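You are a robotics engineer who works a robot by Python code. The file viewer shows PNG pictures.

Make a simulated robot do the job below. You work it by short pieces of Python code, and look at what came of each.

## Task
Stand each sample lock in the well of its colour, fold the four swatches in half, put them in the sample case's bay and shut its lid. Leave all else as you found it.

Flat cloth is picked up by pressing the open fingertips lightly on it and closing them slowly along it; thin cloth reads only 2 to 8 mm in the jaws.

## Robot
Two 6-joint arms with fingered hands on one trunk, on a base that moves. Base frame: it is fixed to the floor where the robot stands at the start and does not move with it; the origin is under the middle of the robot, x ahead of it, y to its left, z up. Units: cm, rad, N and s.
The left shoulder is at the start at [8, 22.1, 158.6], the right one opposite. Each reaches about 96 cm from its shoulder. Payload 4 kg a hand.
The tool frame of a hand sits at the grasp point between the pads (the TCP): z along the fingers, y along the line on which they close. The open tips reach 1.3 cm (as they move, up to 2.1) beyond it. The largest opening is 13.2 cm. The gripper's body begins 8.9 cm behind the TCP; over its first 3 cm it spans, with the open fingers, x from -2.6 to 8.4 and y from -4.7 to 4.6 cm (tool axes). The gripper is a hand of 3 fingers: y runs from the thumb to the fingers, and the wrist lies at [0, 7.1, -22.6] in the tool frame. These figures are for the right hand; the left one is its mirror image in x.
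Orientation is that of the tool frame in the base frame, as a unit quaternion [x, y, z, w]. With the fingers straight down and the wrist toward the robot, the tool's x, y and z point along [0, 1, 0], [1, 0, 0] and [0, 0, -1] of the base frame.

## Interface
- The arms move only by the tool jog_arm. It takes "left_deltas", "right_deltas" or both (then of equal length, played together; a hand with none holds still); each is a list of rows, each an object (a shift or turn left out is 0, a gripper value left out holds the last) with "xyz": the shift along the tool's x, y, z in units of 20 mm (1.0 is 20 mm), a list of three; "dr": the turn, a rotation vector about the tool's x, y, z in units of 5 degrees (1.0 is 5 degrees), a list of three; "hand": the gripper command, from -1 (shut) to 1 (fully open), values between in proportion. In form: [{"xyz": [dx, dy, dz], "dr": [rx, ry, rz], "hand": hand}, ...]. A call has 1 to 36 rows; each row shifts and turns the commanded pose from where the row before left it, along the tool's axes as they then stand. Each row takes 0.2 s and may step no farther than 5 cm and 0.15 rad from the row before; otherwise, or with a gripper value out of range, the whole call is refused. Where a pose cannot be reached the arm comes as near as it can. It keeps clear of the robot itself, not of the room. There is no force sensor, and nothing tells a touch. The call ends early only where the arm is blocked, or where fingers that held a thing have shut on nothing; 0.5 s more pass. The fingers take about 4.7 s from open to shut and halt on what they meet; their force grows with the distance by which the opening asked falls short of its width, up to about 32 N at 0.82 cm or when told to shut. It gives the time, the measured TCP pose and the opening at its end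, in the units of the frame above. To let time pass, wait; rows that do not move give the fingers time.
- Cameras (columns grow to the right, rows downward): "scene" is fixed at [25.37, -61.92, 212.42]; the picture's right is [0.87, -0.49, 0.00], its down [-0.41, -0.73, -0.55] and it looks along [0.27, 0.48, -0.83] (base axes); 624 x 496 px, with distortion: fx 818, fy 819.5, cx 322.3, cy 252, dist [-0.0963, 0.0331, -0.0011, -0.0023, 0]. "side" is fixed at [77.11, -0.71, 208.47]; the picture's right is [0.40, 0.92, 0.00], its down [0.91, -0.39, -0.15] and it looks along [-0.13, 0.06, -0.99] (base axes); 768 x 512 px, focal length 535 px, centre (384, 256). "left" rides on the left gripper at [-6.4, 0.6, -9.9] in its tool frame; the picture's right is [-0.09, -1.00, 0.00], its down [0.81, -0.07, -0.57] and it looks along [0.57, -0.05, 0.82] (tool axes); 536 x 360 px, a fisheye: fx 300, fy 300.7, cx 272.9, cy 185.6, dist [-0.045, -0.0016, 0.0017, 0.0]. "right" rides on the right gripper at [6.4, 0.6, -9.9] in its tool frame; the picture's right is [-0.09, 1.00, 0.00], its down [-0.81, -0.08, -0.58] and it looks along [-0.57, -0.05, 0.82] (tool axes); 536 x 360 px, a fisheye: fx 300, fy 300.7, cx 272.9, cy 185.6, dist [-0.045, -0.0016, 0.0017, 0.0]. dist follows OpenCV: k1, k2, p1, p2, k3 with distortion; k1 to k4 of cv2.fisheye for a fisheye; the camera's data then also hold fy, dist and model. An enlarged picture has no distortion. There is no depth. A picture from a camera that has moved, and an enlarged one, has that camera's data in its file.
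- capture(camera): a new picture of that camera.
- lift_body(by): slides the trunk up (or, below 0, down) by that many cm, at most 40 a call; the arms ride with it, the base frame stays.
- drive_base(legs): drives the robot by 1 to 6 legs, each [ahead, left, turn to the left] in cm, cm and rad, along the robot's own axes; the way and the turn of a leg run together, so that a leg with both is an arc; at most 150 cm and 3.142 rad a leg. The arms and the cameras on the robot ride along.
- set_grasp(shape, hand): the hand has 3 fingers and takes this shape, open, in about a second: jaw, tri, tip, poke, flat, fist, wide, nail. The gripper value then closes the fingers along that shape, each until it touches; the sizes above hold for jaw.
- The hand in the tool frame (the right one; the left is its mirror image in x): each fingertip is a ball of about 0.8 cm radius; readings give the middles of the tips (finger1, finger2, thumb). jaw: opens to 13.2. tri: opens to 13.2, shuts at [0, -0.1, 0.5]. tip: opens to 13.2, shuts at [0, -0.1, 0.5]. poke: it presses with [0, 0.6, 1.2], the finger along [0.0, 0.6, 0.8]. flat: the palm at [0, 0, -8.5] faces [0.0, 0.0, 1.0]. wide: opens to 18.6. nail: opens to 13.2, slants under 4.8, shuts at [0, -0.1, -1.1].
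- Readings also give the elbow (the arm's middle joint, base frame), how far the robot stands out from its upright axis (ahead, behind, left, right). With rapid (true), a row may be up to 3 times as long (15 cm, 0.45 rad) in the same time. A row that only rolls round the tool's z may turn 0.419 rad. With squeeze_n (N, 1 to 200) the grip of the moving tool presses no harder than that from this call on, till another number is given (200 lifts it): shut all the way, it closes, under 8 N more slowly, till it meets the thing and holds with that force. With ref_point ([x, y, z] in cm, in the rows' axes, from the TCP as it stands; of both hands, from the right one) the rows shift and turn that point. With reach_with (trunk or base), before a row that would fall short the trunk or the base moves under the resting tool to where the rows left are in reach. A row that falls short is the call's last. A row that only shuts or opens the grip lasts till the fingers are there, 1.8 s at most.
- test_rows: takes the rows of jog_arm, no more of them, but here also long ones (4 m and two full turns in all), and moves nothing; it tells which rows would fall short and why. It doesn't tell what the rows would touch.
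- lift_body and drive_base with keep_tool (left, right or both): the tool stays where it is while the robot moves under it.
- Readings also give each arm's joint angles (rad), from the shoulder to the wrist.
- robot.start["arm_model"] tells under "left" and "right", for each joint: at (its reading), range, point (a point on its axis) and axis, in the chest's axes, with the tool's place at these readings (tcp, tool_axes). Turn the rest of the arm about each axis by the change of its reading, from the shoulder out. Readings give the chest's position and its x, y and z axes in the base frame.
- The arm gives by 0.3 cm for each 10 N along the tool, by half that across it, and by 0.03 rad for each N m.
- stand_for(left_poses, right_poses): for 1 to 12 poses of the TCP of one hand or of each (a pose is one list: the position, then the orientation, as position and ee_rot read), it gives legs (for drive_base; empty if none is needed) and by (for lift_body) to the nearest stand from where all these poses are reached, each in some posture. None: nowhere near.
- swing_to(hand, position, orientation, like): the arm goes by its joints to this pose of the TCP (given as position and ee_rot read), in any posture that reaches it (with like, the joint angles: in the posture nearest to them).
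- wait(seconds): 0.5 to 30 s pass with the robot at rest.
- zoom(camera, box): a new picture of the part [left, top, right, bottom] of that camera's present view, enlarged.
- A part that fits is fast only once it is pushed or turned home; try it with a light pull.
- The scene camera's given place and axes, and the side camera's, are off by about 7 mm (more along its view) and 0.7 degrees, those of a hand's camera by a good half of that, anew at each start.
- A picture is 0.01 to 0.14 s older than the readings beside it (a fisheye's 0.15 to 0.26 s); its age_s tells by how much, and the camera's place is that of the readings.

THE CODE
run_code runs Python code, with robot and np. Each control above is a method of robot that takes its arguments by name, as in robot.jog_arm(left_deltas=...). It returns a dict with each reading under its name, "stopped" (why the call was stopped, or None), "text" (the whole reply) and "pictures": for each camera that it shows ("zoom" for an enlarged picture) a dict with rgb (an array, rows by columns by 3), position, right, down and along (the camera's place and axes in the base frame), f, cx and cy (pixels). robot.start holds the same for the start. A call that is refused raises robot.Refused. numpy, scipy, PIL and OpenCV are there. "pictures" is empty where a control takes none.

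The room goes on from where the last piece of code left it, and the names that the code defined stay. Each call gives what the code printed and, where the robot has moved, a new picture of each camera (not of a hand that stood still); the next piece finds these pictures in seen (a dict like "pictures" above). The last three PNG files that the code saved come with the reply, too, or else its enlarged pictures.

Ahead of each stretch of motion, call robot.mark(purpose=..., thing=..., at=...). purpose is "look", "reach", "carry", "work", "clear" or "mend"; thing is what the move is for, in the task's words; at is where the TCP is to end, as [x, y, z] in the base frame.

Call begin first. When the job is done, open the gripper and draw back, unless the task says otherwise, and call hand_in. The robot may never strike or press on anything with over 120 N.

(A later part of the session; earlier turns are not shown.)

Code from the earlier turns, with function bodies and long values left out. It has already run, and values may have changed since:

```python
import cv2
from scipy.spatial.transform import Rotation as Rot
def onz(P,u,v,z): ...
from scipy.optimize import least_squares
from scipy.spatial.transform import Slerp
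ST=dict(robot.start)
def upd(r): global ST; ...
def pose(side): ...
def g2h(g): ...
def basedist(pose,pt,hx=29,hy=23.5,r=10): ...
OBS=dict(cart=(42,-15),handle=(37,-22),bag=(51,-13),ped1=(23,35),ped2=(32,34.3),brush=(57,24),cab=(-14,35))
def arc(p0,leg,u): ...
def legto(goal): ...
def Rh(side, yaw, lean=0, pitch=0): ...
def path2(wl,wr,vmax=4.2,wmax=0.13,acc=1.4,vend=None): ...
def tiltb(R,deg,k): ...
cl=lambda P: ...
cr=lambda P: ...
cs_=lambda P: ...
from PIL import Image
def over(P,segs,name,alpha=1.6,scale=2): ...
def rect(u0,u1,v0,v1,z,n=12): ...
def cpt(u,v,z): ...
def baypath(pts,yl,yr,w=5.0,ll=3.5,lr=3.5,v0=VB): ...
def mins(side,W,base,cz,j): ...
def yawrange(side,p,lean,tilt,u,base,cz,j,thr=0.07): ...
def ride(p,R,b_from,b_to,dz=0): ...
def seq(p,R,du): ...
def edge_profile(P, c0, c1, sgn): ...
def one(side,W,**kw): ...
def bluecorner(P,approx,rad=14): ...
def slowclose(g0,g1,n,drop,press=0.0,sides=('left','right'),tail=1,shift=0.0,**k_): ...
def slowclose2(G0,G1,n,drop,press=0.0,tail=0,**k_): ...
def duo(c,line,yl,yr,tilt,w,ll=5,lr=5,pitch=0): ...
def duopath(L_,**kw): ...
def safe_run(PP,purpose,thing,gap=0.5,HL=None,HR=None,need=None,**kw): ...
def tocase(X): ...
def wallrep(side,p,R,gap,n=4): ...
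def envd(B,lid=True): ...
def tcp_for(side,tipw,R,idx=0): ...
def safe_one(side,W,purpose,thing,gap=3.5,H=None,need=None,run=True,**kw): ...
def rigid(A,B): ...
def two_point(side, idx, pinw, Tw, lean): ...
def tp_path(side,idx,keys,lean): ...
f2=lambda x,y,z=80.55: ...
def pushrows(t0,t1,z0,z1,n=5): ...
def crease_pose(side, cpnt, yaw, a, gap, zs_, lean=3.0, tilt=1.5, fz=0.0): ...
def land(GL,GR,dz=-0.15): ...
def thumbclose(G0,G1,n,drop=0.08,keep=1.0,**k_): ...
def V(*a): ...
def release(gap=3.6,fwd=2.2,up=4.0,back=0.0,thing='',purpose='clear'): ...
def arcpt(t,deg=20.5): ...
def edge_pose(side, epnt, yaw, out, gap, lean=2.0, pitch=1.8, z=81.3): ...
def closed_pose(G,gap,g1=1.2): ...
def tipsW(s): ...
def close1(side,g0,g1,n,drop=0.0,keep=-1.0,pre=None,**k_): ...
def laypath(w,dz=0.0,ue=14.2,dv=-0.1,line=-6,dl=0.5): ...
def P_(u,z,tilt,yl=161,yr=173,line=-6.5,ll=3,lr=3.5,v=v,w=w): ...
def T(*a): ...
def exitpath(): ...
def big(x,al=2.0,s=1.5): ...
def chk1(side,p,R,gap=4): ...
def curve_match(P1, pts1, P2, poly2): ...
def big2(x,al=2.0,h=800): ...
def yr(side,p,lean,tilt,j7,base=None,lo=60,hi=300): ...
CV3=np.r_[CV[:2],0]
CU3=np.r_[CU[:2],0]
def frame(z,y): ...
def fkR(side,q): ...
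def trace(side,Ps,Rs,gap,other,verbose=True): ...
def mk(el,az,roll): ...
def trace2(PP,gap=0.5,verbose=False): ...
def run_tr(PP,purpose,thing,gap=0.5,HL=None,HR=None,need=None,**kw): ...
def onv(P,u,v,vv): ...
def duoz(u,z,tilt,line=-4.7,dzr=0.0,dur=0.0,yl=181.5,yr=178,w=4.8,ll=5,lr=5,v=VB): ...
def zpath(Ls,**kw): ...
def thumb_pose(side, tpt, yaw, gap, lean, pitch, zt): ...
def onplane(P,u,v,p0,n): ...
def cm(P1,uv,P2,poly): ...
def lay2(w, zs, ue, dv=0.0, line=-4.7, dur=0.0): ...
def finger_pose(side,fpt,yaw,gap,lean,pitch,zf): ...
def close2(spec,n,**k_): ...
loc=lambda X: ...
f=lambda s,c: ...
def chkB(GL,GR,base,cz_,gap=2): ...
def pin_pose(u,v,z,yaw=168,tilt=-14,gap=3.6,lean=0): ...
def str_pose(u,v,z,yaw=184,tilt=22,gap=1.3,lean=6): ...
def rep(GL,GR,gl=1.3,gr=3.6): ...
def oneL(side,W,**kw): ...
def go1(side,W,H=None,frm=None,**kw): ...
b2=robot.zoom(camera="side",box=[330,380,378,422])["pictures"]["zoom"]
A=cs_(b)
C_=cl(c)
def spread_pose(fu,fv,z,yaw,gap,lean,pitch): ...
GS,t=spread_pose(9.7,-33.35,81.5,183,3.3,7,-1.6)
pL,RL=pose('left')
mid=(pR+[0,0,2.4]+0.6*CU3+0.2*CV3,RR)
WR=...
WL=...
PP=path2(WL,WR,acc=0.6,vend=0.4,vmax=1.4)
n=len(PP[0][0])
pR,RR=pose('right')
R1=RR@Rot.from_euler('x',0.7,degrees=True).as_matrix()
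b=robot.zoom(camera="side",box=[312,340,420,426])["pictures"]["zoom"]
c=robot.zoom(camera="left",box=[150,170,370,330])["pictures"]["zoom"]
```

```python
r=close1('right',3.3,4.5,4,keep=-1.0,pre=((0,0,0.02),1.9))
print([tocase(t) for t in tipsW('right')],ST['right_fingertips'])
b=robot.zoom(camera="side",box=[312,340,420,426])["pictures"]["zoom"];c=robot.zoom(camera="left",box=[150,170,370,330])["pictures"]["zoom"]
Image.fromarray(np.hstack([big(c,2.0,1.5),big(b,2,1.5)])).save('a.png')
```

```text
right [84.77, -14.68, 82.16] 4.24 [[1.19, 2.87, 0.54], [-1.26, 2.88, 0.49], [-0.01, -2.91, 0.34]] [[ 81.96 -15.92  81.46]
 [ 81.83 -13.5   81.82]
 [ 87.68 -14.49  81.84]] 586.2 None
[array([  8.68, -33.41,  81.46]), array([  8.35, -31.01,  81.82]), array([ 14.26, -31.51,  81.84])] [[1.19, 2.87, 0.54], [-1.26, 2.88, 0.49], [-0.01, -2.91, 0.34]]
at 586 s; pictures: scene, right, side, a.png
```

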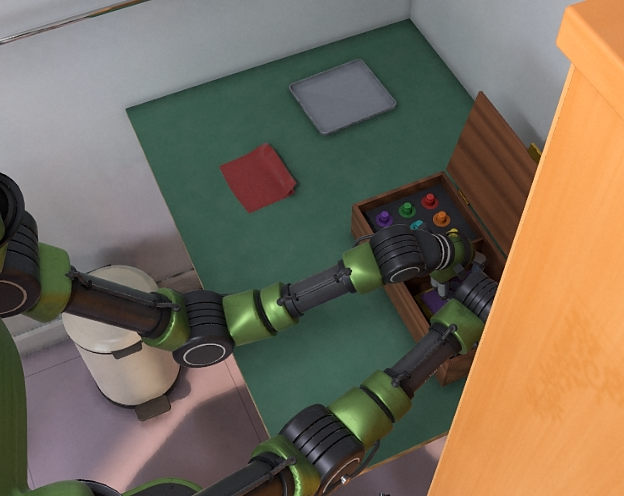

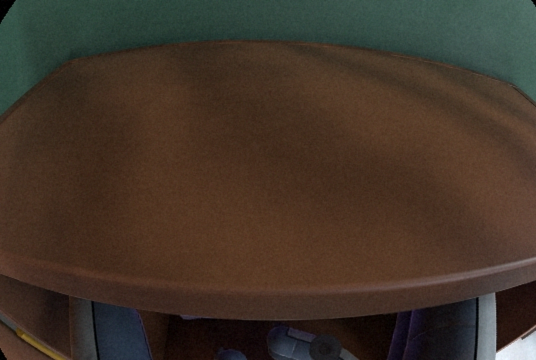

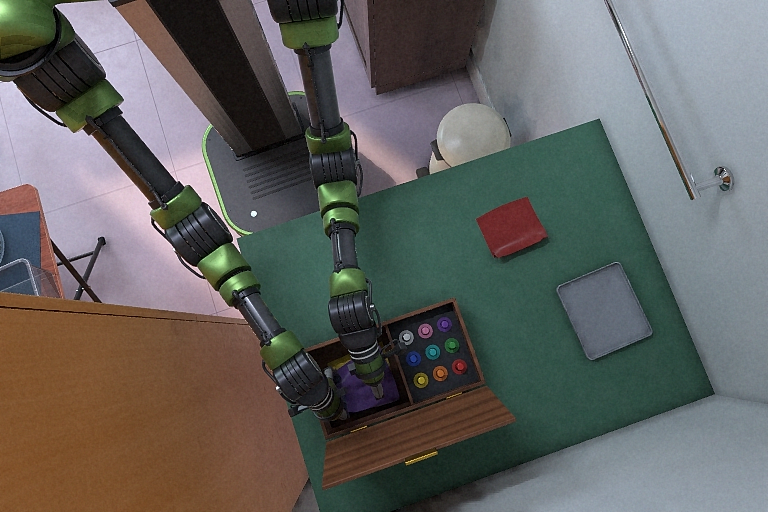

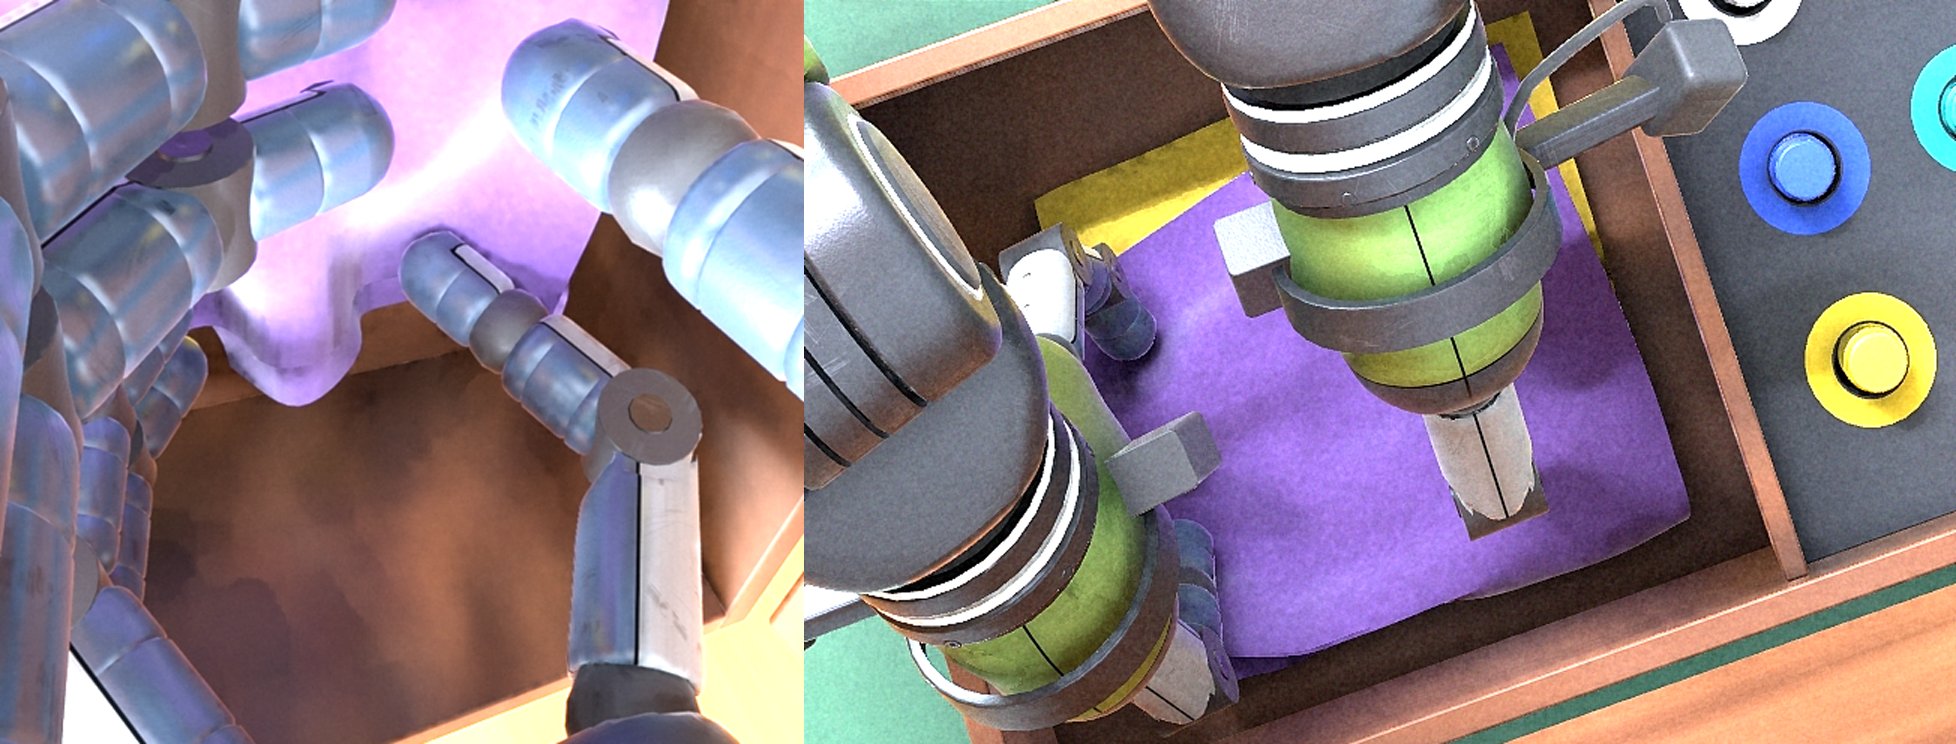

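```python
c=robot.zoom(camera="left",box=[165,195,295,290])["pictures"]["zoom"];b=robot.zoom(camera="side",box=[322,350,376,404])["pictures"]["zoom"];d=robot.zoom(camera="scene",box=[415,270,485,345])["pictures"]["zoom"]
Image.fromarray(np.hstack([big(c,1.7,1.5),big(b,2.6,1.5)])).save('a.png');Image.fromarray(big(d,2.2,2)).save('b.png')
```

```text
at 587 s; pictures: a.png, b.png
```

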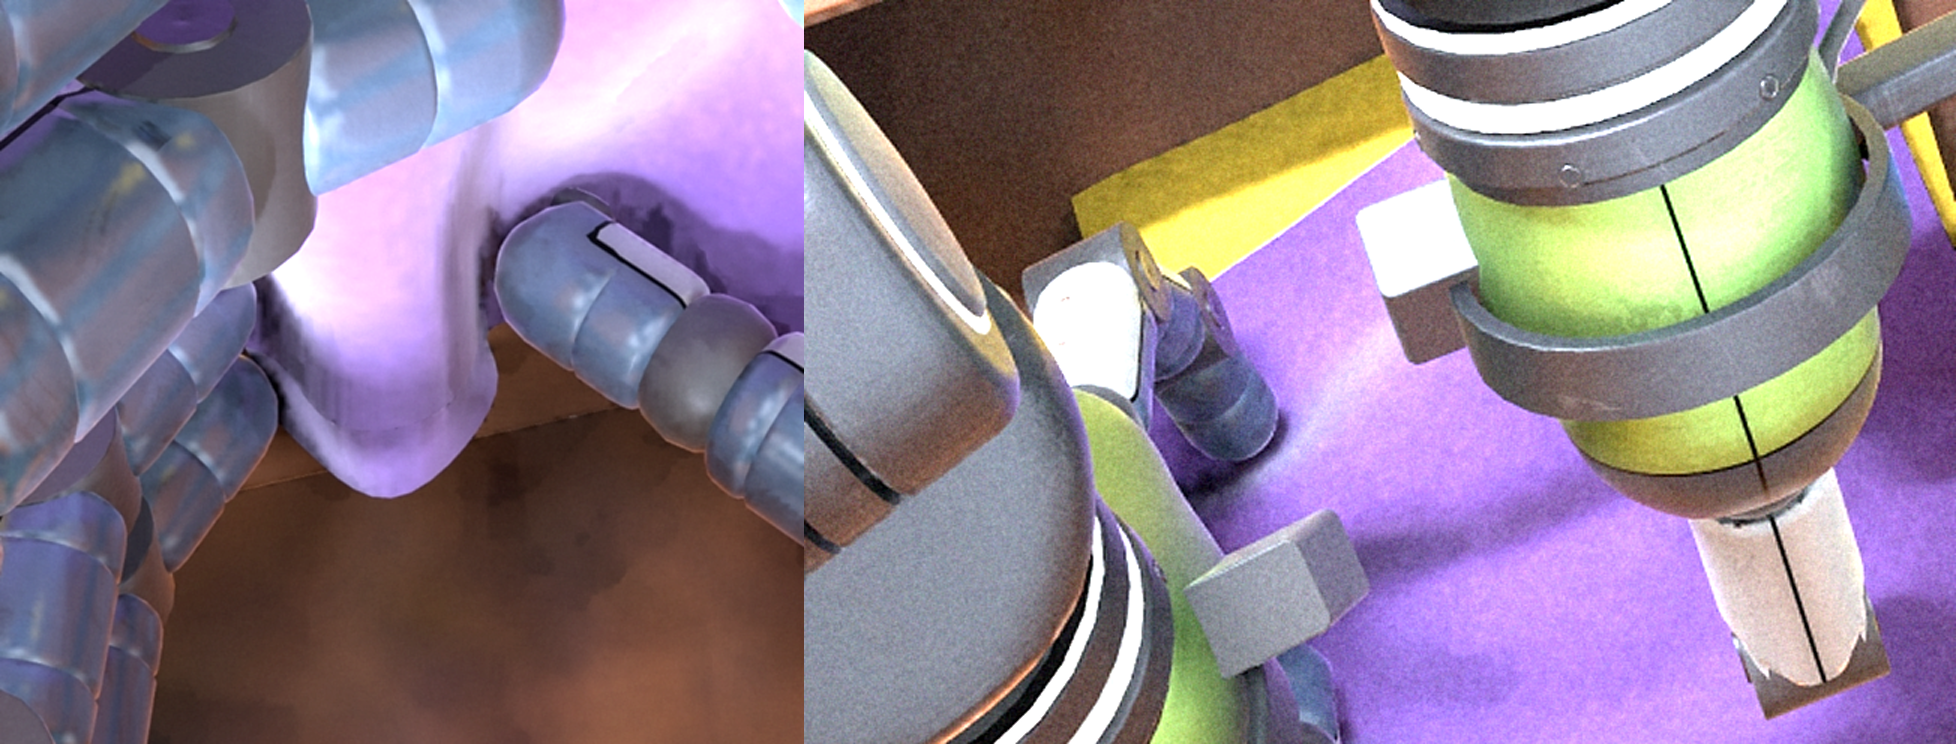

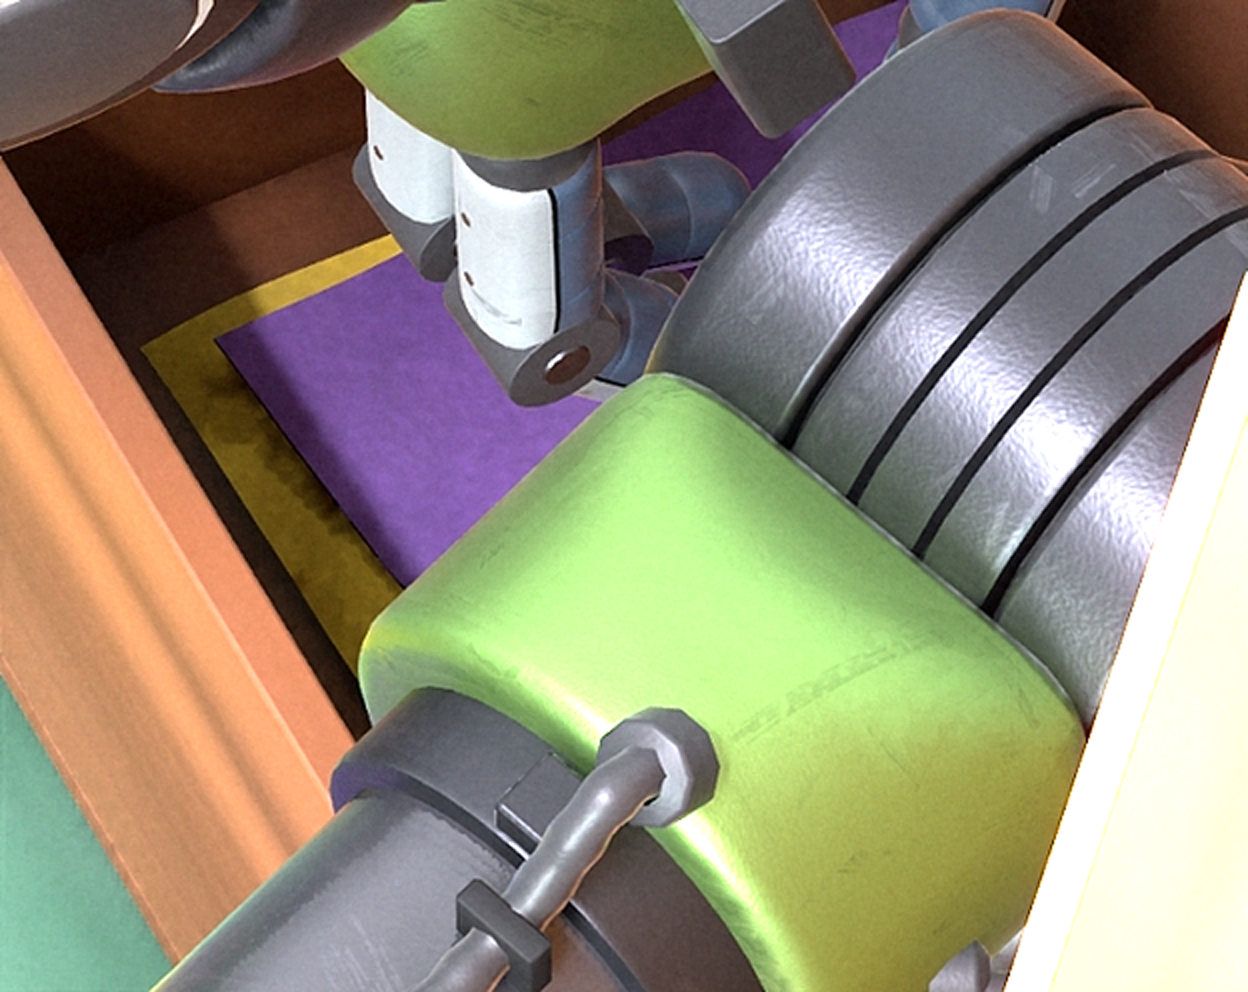

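```python
pR,RR=pose('right')
r=go1('right',[(pR+[0,0,2.2],RR)],acc=0.5,vend=0.5,vmax=1.0)
print([tocase(t) for t in tipsW('right')],ST['right_fingertips'])
c=robot.zoom(camera="left",box=[150,170,370,330])["pictures"]["zoom"];b=robot.zoom(camera="side",box=[312,340,420,426])["pictures"]["zoom"]
Image.fromarray(np.hstack([big(c,1.7,1.5),big(b,2.3,1.5)])).save('a.png')
```

```text
right [ 84.69 -14.65  84.17] err [-0.08  0.03 -0.19] ang 0.003 gap 4.58 rows 5 t 588.2 None
[array([  8.42, -33.47,  83.5 ]), array([  8.14, -31.15,  83.81]), array([ 14.35, -31.52,  83.81])] [[1.24, 3.05, 0.51], [-1.12, 3.03, 0.5], [0.04, -3.08, 0.36]]
at 588 s; pictures: scene, right, side, a.png
```

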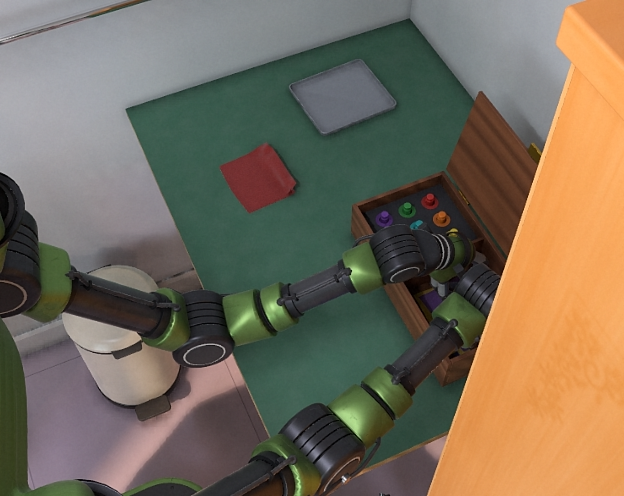

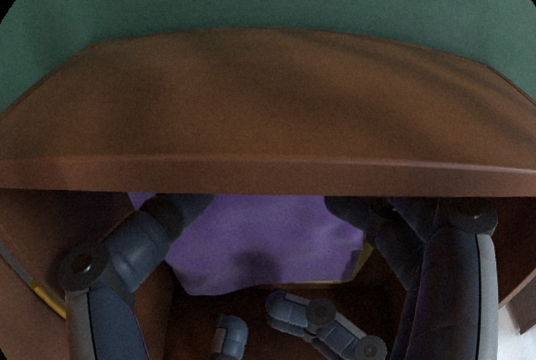

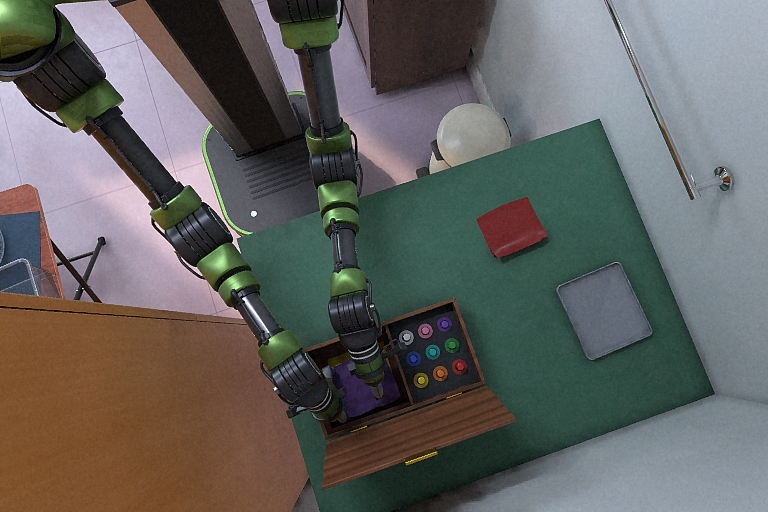

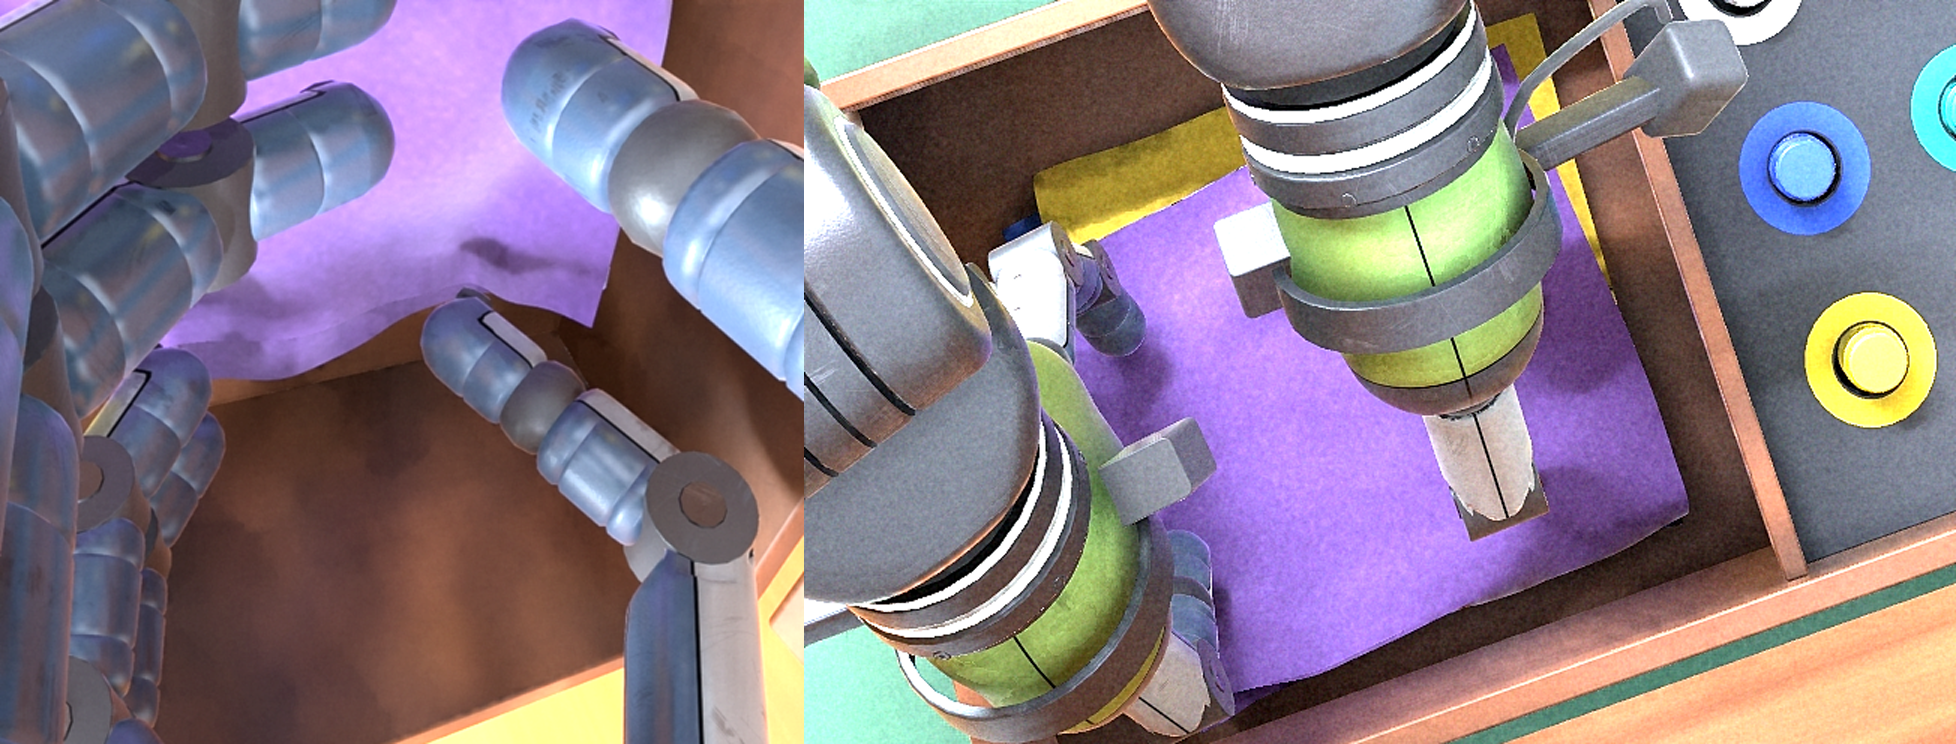

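```python
c=robot.zoom(camera="left",box=[170,215,290,295])["pictures"]["zoom"];d=robot.zoom(camera="right",box=[100,170,400,320])["pictures"]["zoom"]
Image.fromarray(cv2.resize(cv2.convertScaleAbs(c['rgb'],alpha=1.9),None,fx=2,fy=2)).save('a.png');Image.fromarray(cv2.resize(cv2.convertScaleAbs(d['rgb'],alpha=2.6),None,fx=2,fy=2)).save('b.png')
```

```text
at 588 s; pictures: a.png, b.png
```

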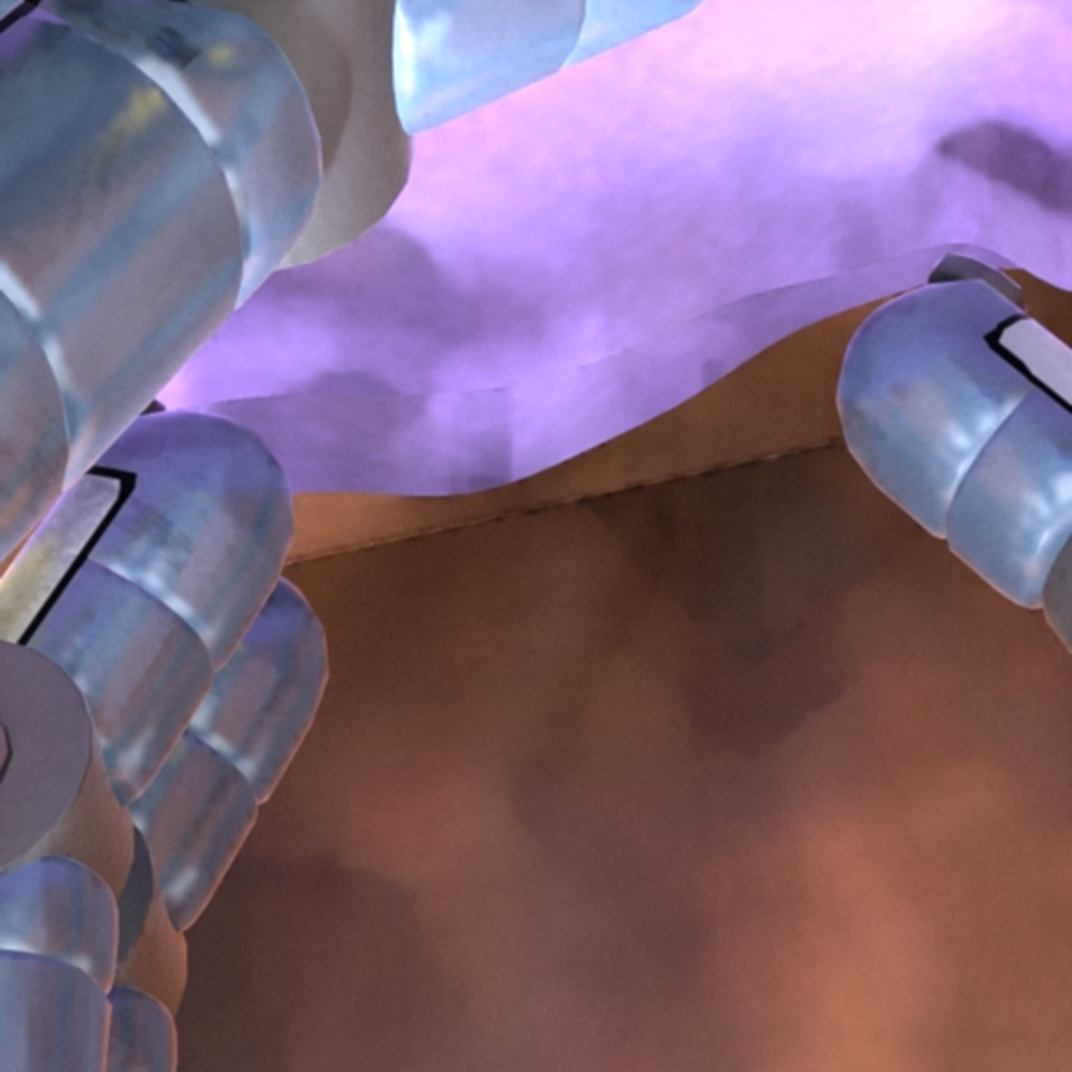

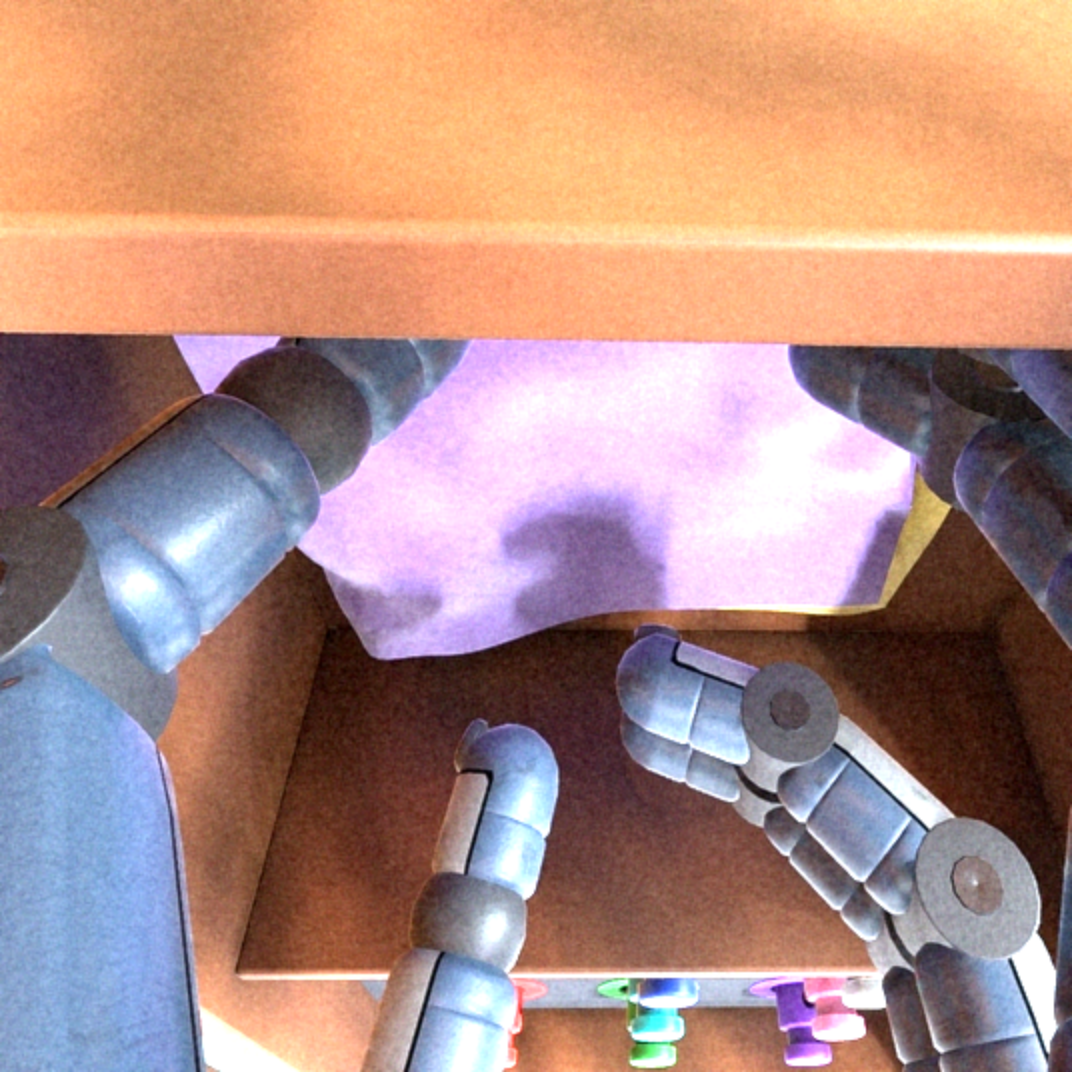

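```python
pL,RL=pose('left');pR,RR=pose('right')
PP=path2([(pL+[0,0,1.0]-1.2*CU3,RL),str_pose(6.8,-23.0,88.2,181,18,1.3,4)],[(pR+[0,0,2]+0.2*CV3,RR),(pR+[0,0,4.5]+0.6*CV3-0.5*CU3,tiltb(Rh('right',181,6),3,CU3))],acc=0.7,vend=0.7,vmax=1.8)
r=run_tr(PP,'clear','purple swatch',4,need=dict(env=0.3,arms=0.6))
c=robot.zoom(camera="left",box=[190,150,390,310])["pictures"]["zoom"];b=robot.zoom(camera="side",box=[312,340,420,426])["pictures"]["zoom"]
Image.fromarray(np.hstack([big(c,1.8,1.5),big(b,2.3,1.5)])).save('a.png')
```

```text
{'mL': 0.13, 'mR': 0.1, 'arms': 3.06, 'env': 0.62, 'dmax': 8.96, 'n': 6.0}
left [82.09 -5.28 89.12] err [-0.05  0.03 -0.01] ang 0.006 gap 1.28 [[-1.2, 1.53, 0.57], [1.18, 1.42, 0.55], [0.05, -1.51, 0.41]]
right [ 84.21 -13.96  88.67] err [-0.03  0.05  0.  ] ang 0.003 gap 4.61 [[1.24, 3.05, 0.51], [-1.12, 3.03, 0.5], [0.04, -3.08, 0.36]]
rows 6 t 589.8 stopped None
at 590 s; pictures: scene, right, left, side, a.png
```

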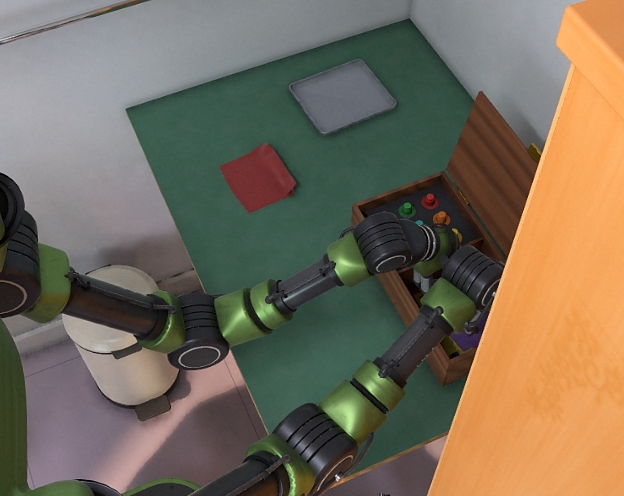

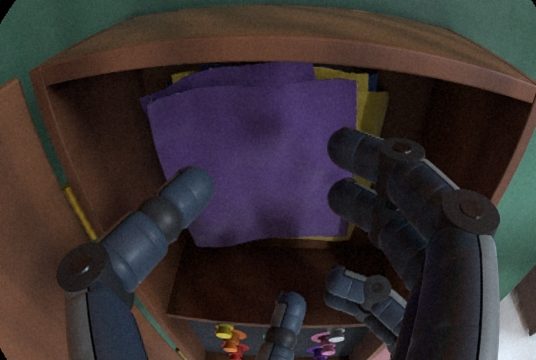

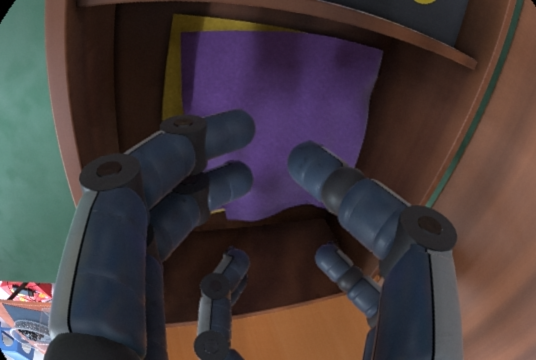

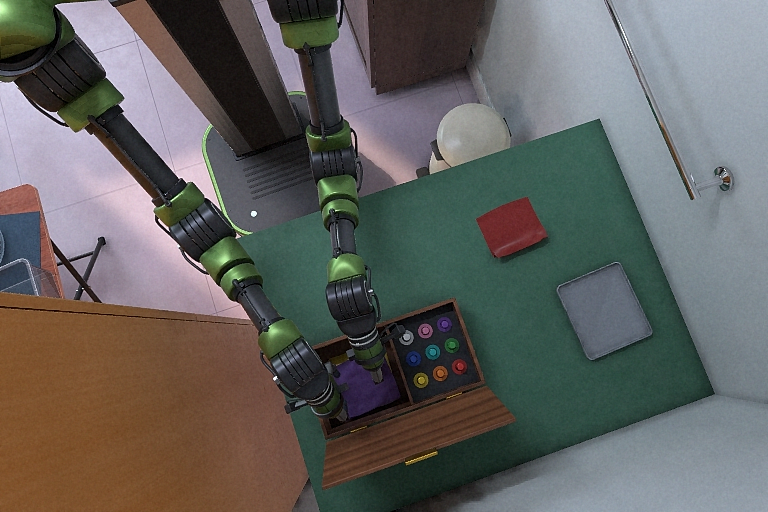

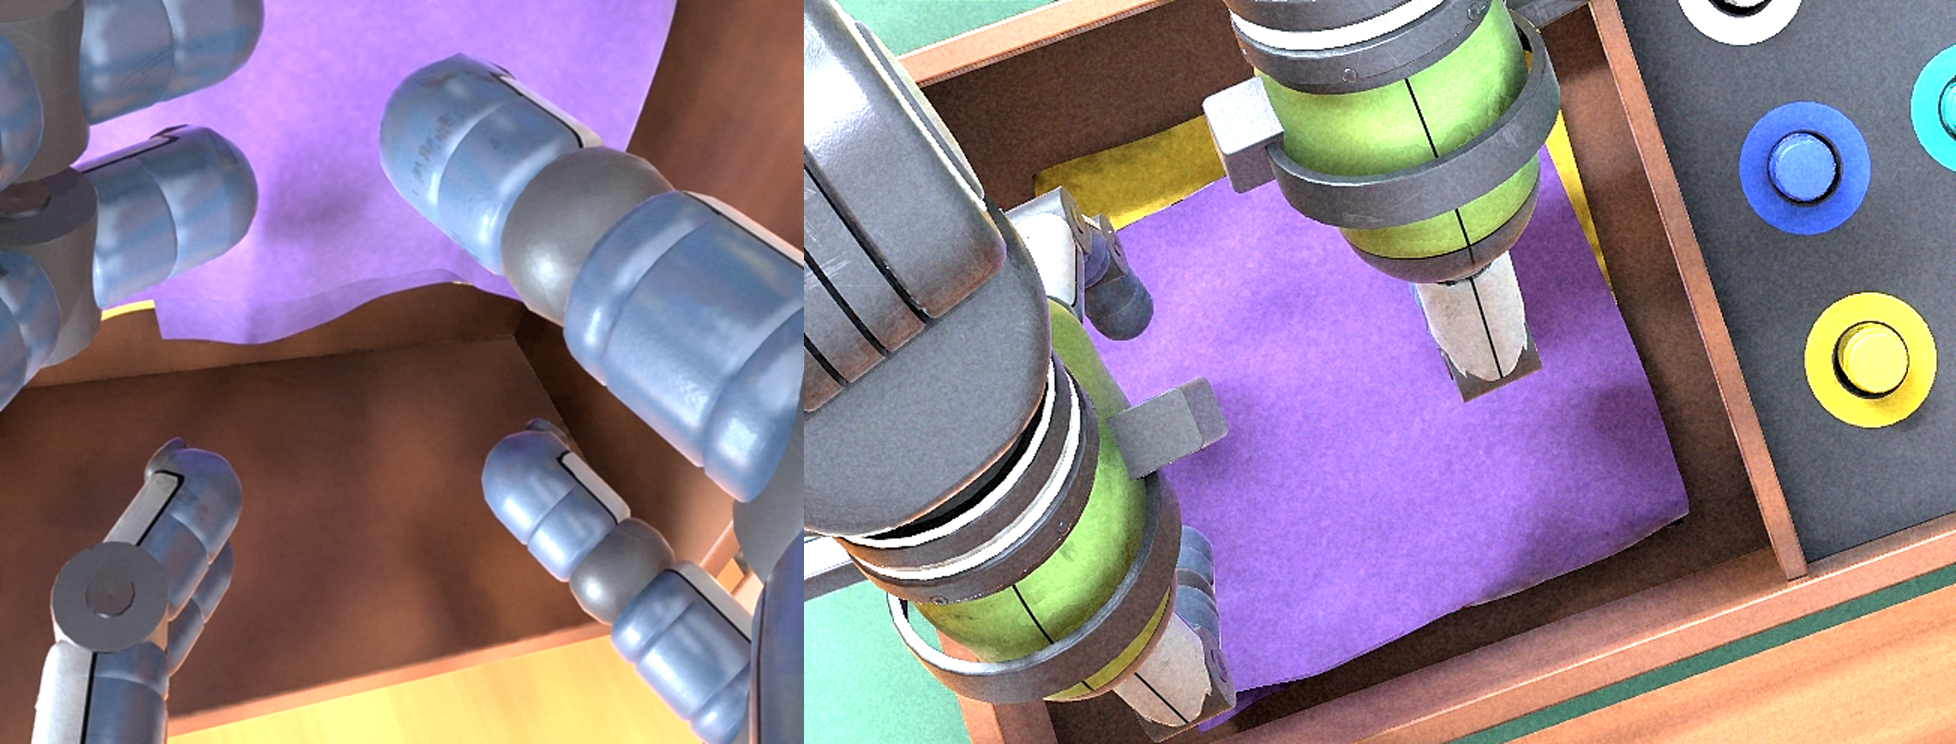

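```python
d=robot.zoom(camera="right",box=[130,30,410,160])["pictures"]["zoom"]
Image.fromarray(cv2.resize(cv2.convertScaleAbs(d['rgb'],alpha=2.6),None,fx=3,fy=3,interpolation=cv2.INTER_CUBIC)[380:1250]).save('b.png')
```

```text
at 590 s; pictures: b.png
```

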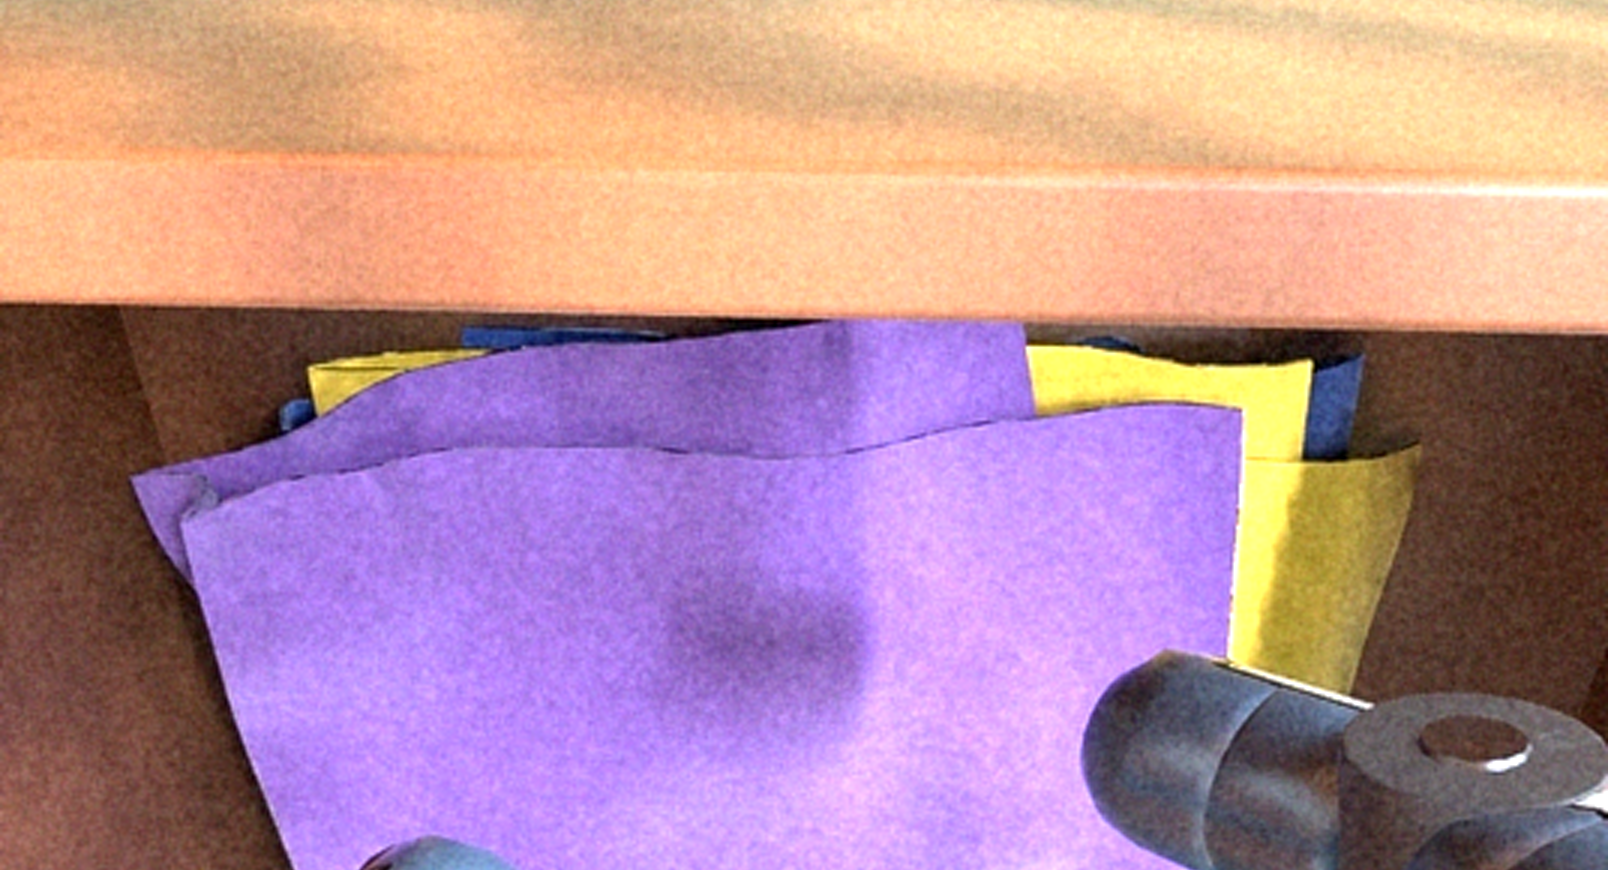

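```python
D_=cr(d);C_=cl(c)
f=lambda x,y:(D_,x/3,(y+380)/3)
for n,p,zs in [('purple top R',(1242,409),(81.3,82.0)),('purple bot R (edge cut by rim)',(1023,322),(81.0,81.5)),('purple cross',(1033,414),(81.2,81.6)),('yellow bot',(1311,360),(81,82)),('yellow top',(1421,443),(80.8,81.5)),('blue a',(1364,354),(80.6,81)),('blue b',(462,328),(80.6,81)),('blue c',(1110,338),(80.6,81)),('blue d',(280,405),(80.6,81.2)),('yellow crease',(308,366),(81,81.8)),('lower lobe',(131,477),(81.5,82.5)),('upper lobe',(182,520),(82.5,83.5))]:
    print(n,[tocase(onz(*f(*p),z)) for z in zs])
print('bot corner L cam',[tocase(onz(C_,161/1.5,338/1.5,z)) for z in (81,81.5)],'cross',T(f(1033,414),(C_,154/1.5,299/1.5)))
```

```text
purple top R [array([  6.32, -33.  ,  81.3 ]), array([  6.5 , -33.25,  82.  ])]
purple bot R (edge cut by rim) [array([  8.86, -33.79,  81.  ]), array([  8.91, -33.95,  81.5 ])]
purple cross [array([  8.66, -32.85,  81.2 ]), array([  8.7 , -32.99,  81.6 ])]
yellow bot [array([  5.59, -33.46,  81.  ]), array([  5.89, -33.79,  82.  ])]
yellow top [array([  4.02, -32.48,  80.8 ]), array([  4.3 , -32.75,  81.5 ])]
blue a [array([  4.89, -33.42,  80.6 ]), array([  5.02, -33.55,  81.  ])]
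blue b [array([ 15.33, -33.45,  80.6 ]), array([ 15.22, -33.57,  81.  ])]
blue c [array([  7.81, -33.52,  80.6 ]), array([  7.87, -33.65,  81.  ])]
blue d [array([ 17.72, -32.49,  80.6 ]), array([ 17.46, -32.71,  81.2 ])]
yellow crease [array([ 17.1, -33.1,  81. ]), array([ 16.77, -33.38,  81.8 ])]
lower lobe [array([ 19.36, -31.91,  81.5 ]), array([ 18.79, -32.34,  82.5 ])]
upper lobe [array([ 18.36, -31.85,  82.5 ]), array([ 17.82, -32.31,  83.5 ])]
bot corner L cam [array([  8.99, -34.72,  81.  ]), array([  8.84, -34.17,  81.5 ])] cross (array([  8.63, -32.94,  81.42]), ([0.06, 0.06],))
at 590 s; pictures: none, as the robot has not moved
```

```python
def ww(side,u,v,z,yaw,lean,tilt): return cpt(u,v,z),tiltb(Rh(side,yaw,lean),tilt,CU3)
WL=[ww('left',6,-21.8,92.2,187,6,13),ww('left',0,-17,94,197,10,7),ww('left',-6.5,-11,94,208,12,0)]
WR=[ww('right',9.2,-30.9,92.2,182,6,3),ww('right',2,-26.5,94,184,6,2),ww('right',-6.5,-21,94,186,6,0)]
PP=path2(WL,WR,acc=0.9,vend=0.9,vmax=3.0);n=len(PP[0][0])
r=run_tr(PP,'reach','red swatch',3.2,HL=[None]*2+[g2h(2.9)]*(n-2),HR=[None]*2+[g2h(2.9)]*(n-2),need=dict(env=0.6,arms=0.8))
goal=np.array([11.3,6.5,-0.02]);leg,p0=legto(goal);print(leg)
print({k:round(float(min(basedist(arc(p0,leg,u),p) for u in np.linspace(0,1,30))),1) for k,p in OBS.items()})
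```

```text
{'mL': 0.17, 'mR': 0.13, 'arms': 3.1, 'env': 1.83, 'dmax': 10.0, 'n': 11.0}
left [68.72  7.62 94.05] err [ 0.04 -0.04  0.05] ang 0.006 gap 2.81 [[-1.08, 2.25, 0.59], [1.23, 2.17, 0.37], [-0.01, -2.25, 0.44]]
right [67.82 -2.31 94.05] err [-0.03 -0.01  0.05] ang 0.004 gap 2.94 [[1.16, 2.33, 0.52], [-1.19, 2.33, 0.47], [0.07, -2.42, 0.49]]
rows 11 t 593.0 stopped None
[ 4.35 17.55  0.03]
{'cart': 3.6, 'handle': 0.9, 'bag': 11.7, 'ped1': 5.2, 'ped2': 4.8, 'brush': 16.8, 'cab': 6.0}
at 593 s; pictures: scene, right, left, side
```

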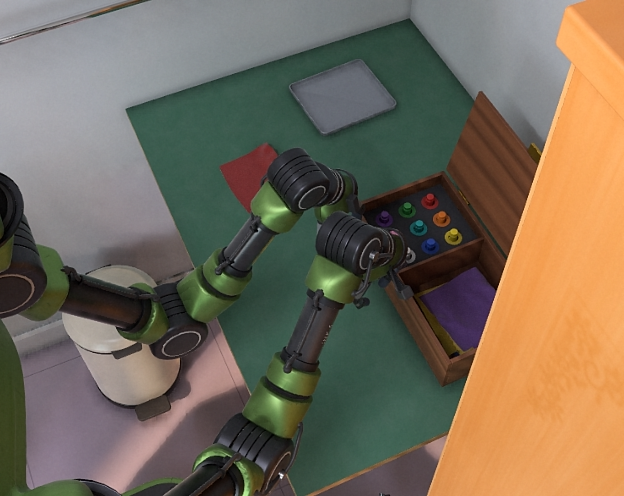

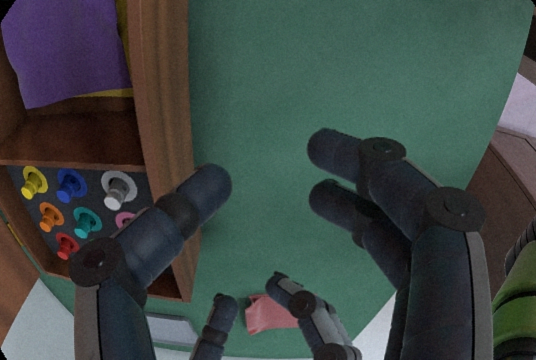

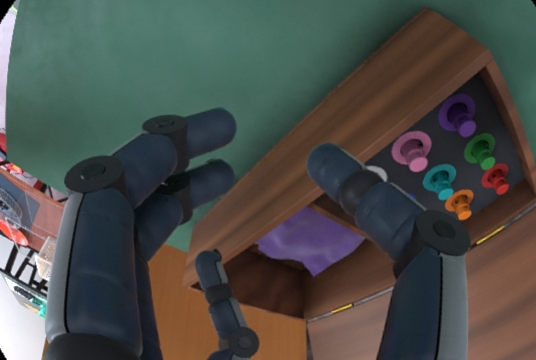

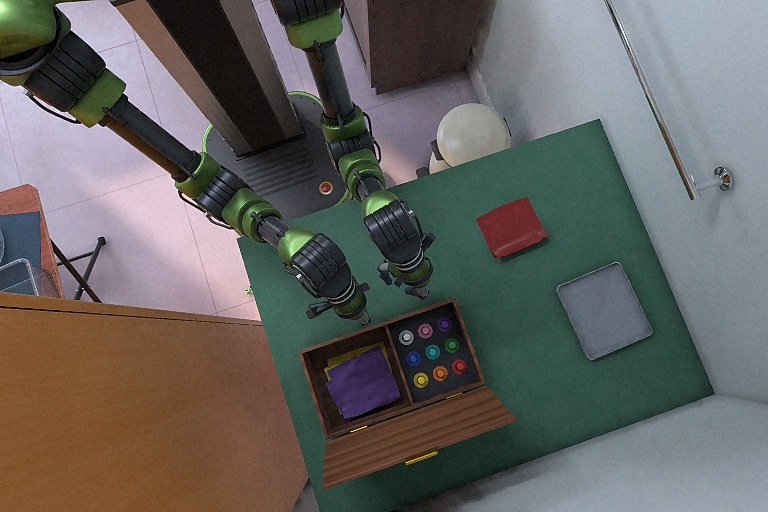

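```python
p0=np.array(ST['robot x, y, heading'],float);via=np.array([6.3,-1.0,-0.05]);goal=np.array([11.3,6.5,-0.02])
l1=least_squares(lambda l:arc(p0,l,1)-via,via-p0).x;l2=least_squares(lambda l:arc(via,l,1)-goal,goal-via).x
for q,l in ((p0,l1),(via,l2)): print(l,{k:round(float(min(basedist(arc(q,l,u),p) for u in np.linspace(0,1,30))),1) for k,p in OBS.items()})
pe=ride(*pose('left'),p0,goal)[0];print(pe)
robot.mark(purpose='reach',thing='red swatch',at=[float(x) for x in (pe+ride(*pose('right'),p0,goal)[0])/2])
r=upd(robot.drive_base(legs=[[float(x) for x in l1],[float(x) for x in l2]]))
bs=ST['robot x, y, heading'];cz=ST['chest position'][2]
print(bs,cz,r['stopped'],ST['clock'],pose('left')[0],pose('right')[0])
a=robot.zoom(camera="side",box=[312,340,420,426])["pictures"]["zoom"];Image.fromarray(big(a,2.0,2)).save('a.png')
```

```text
[-0.51  9.87  0.  ] {'cart': 6.9, 'handle': 2.3, 'bag': 15.7, 'ped1': 13.3, 'ped2': 13.6, 'brush': 23.5, 'cab': 11.7}
[4.73 7.67 0.03] {'cart': 4.2, 'handle': 3.9, 'bag': 11.7, 'ped1': 5.2, 'ped2': 4.8, 'brush': 16.8, 'cab': 6.0}
[73.06 27.11 94.05]
[11.38, 6.92, -0.017] 124.02 None 595.7 [72.96 27.56 94.06] [72.43 17.65 94.04]
at 596 s; pictures: scene, right, left, side, a.png
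```

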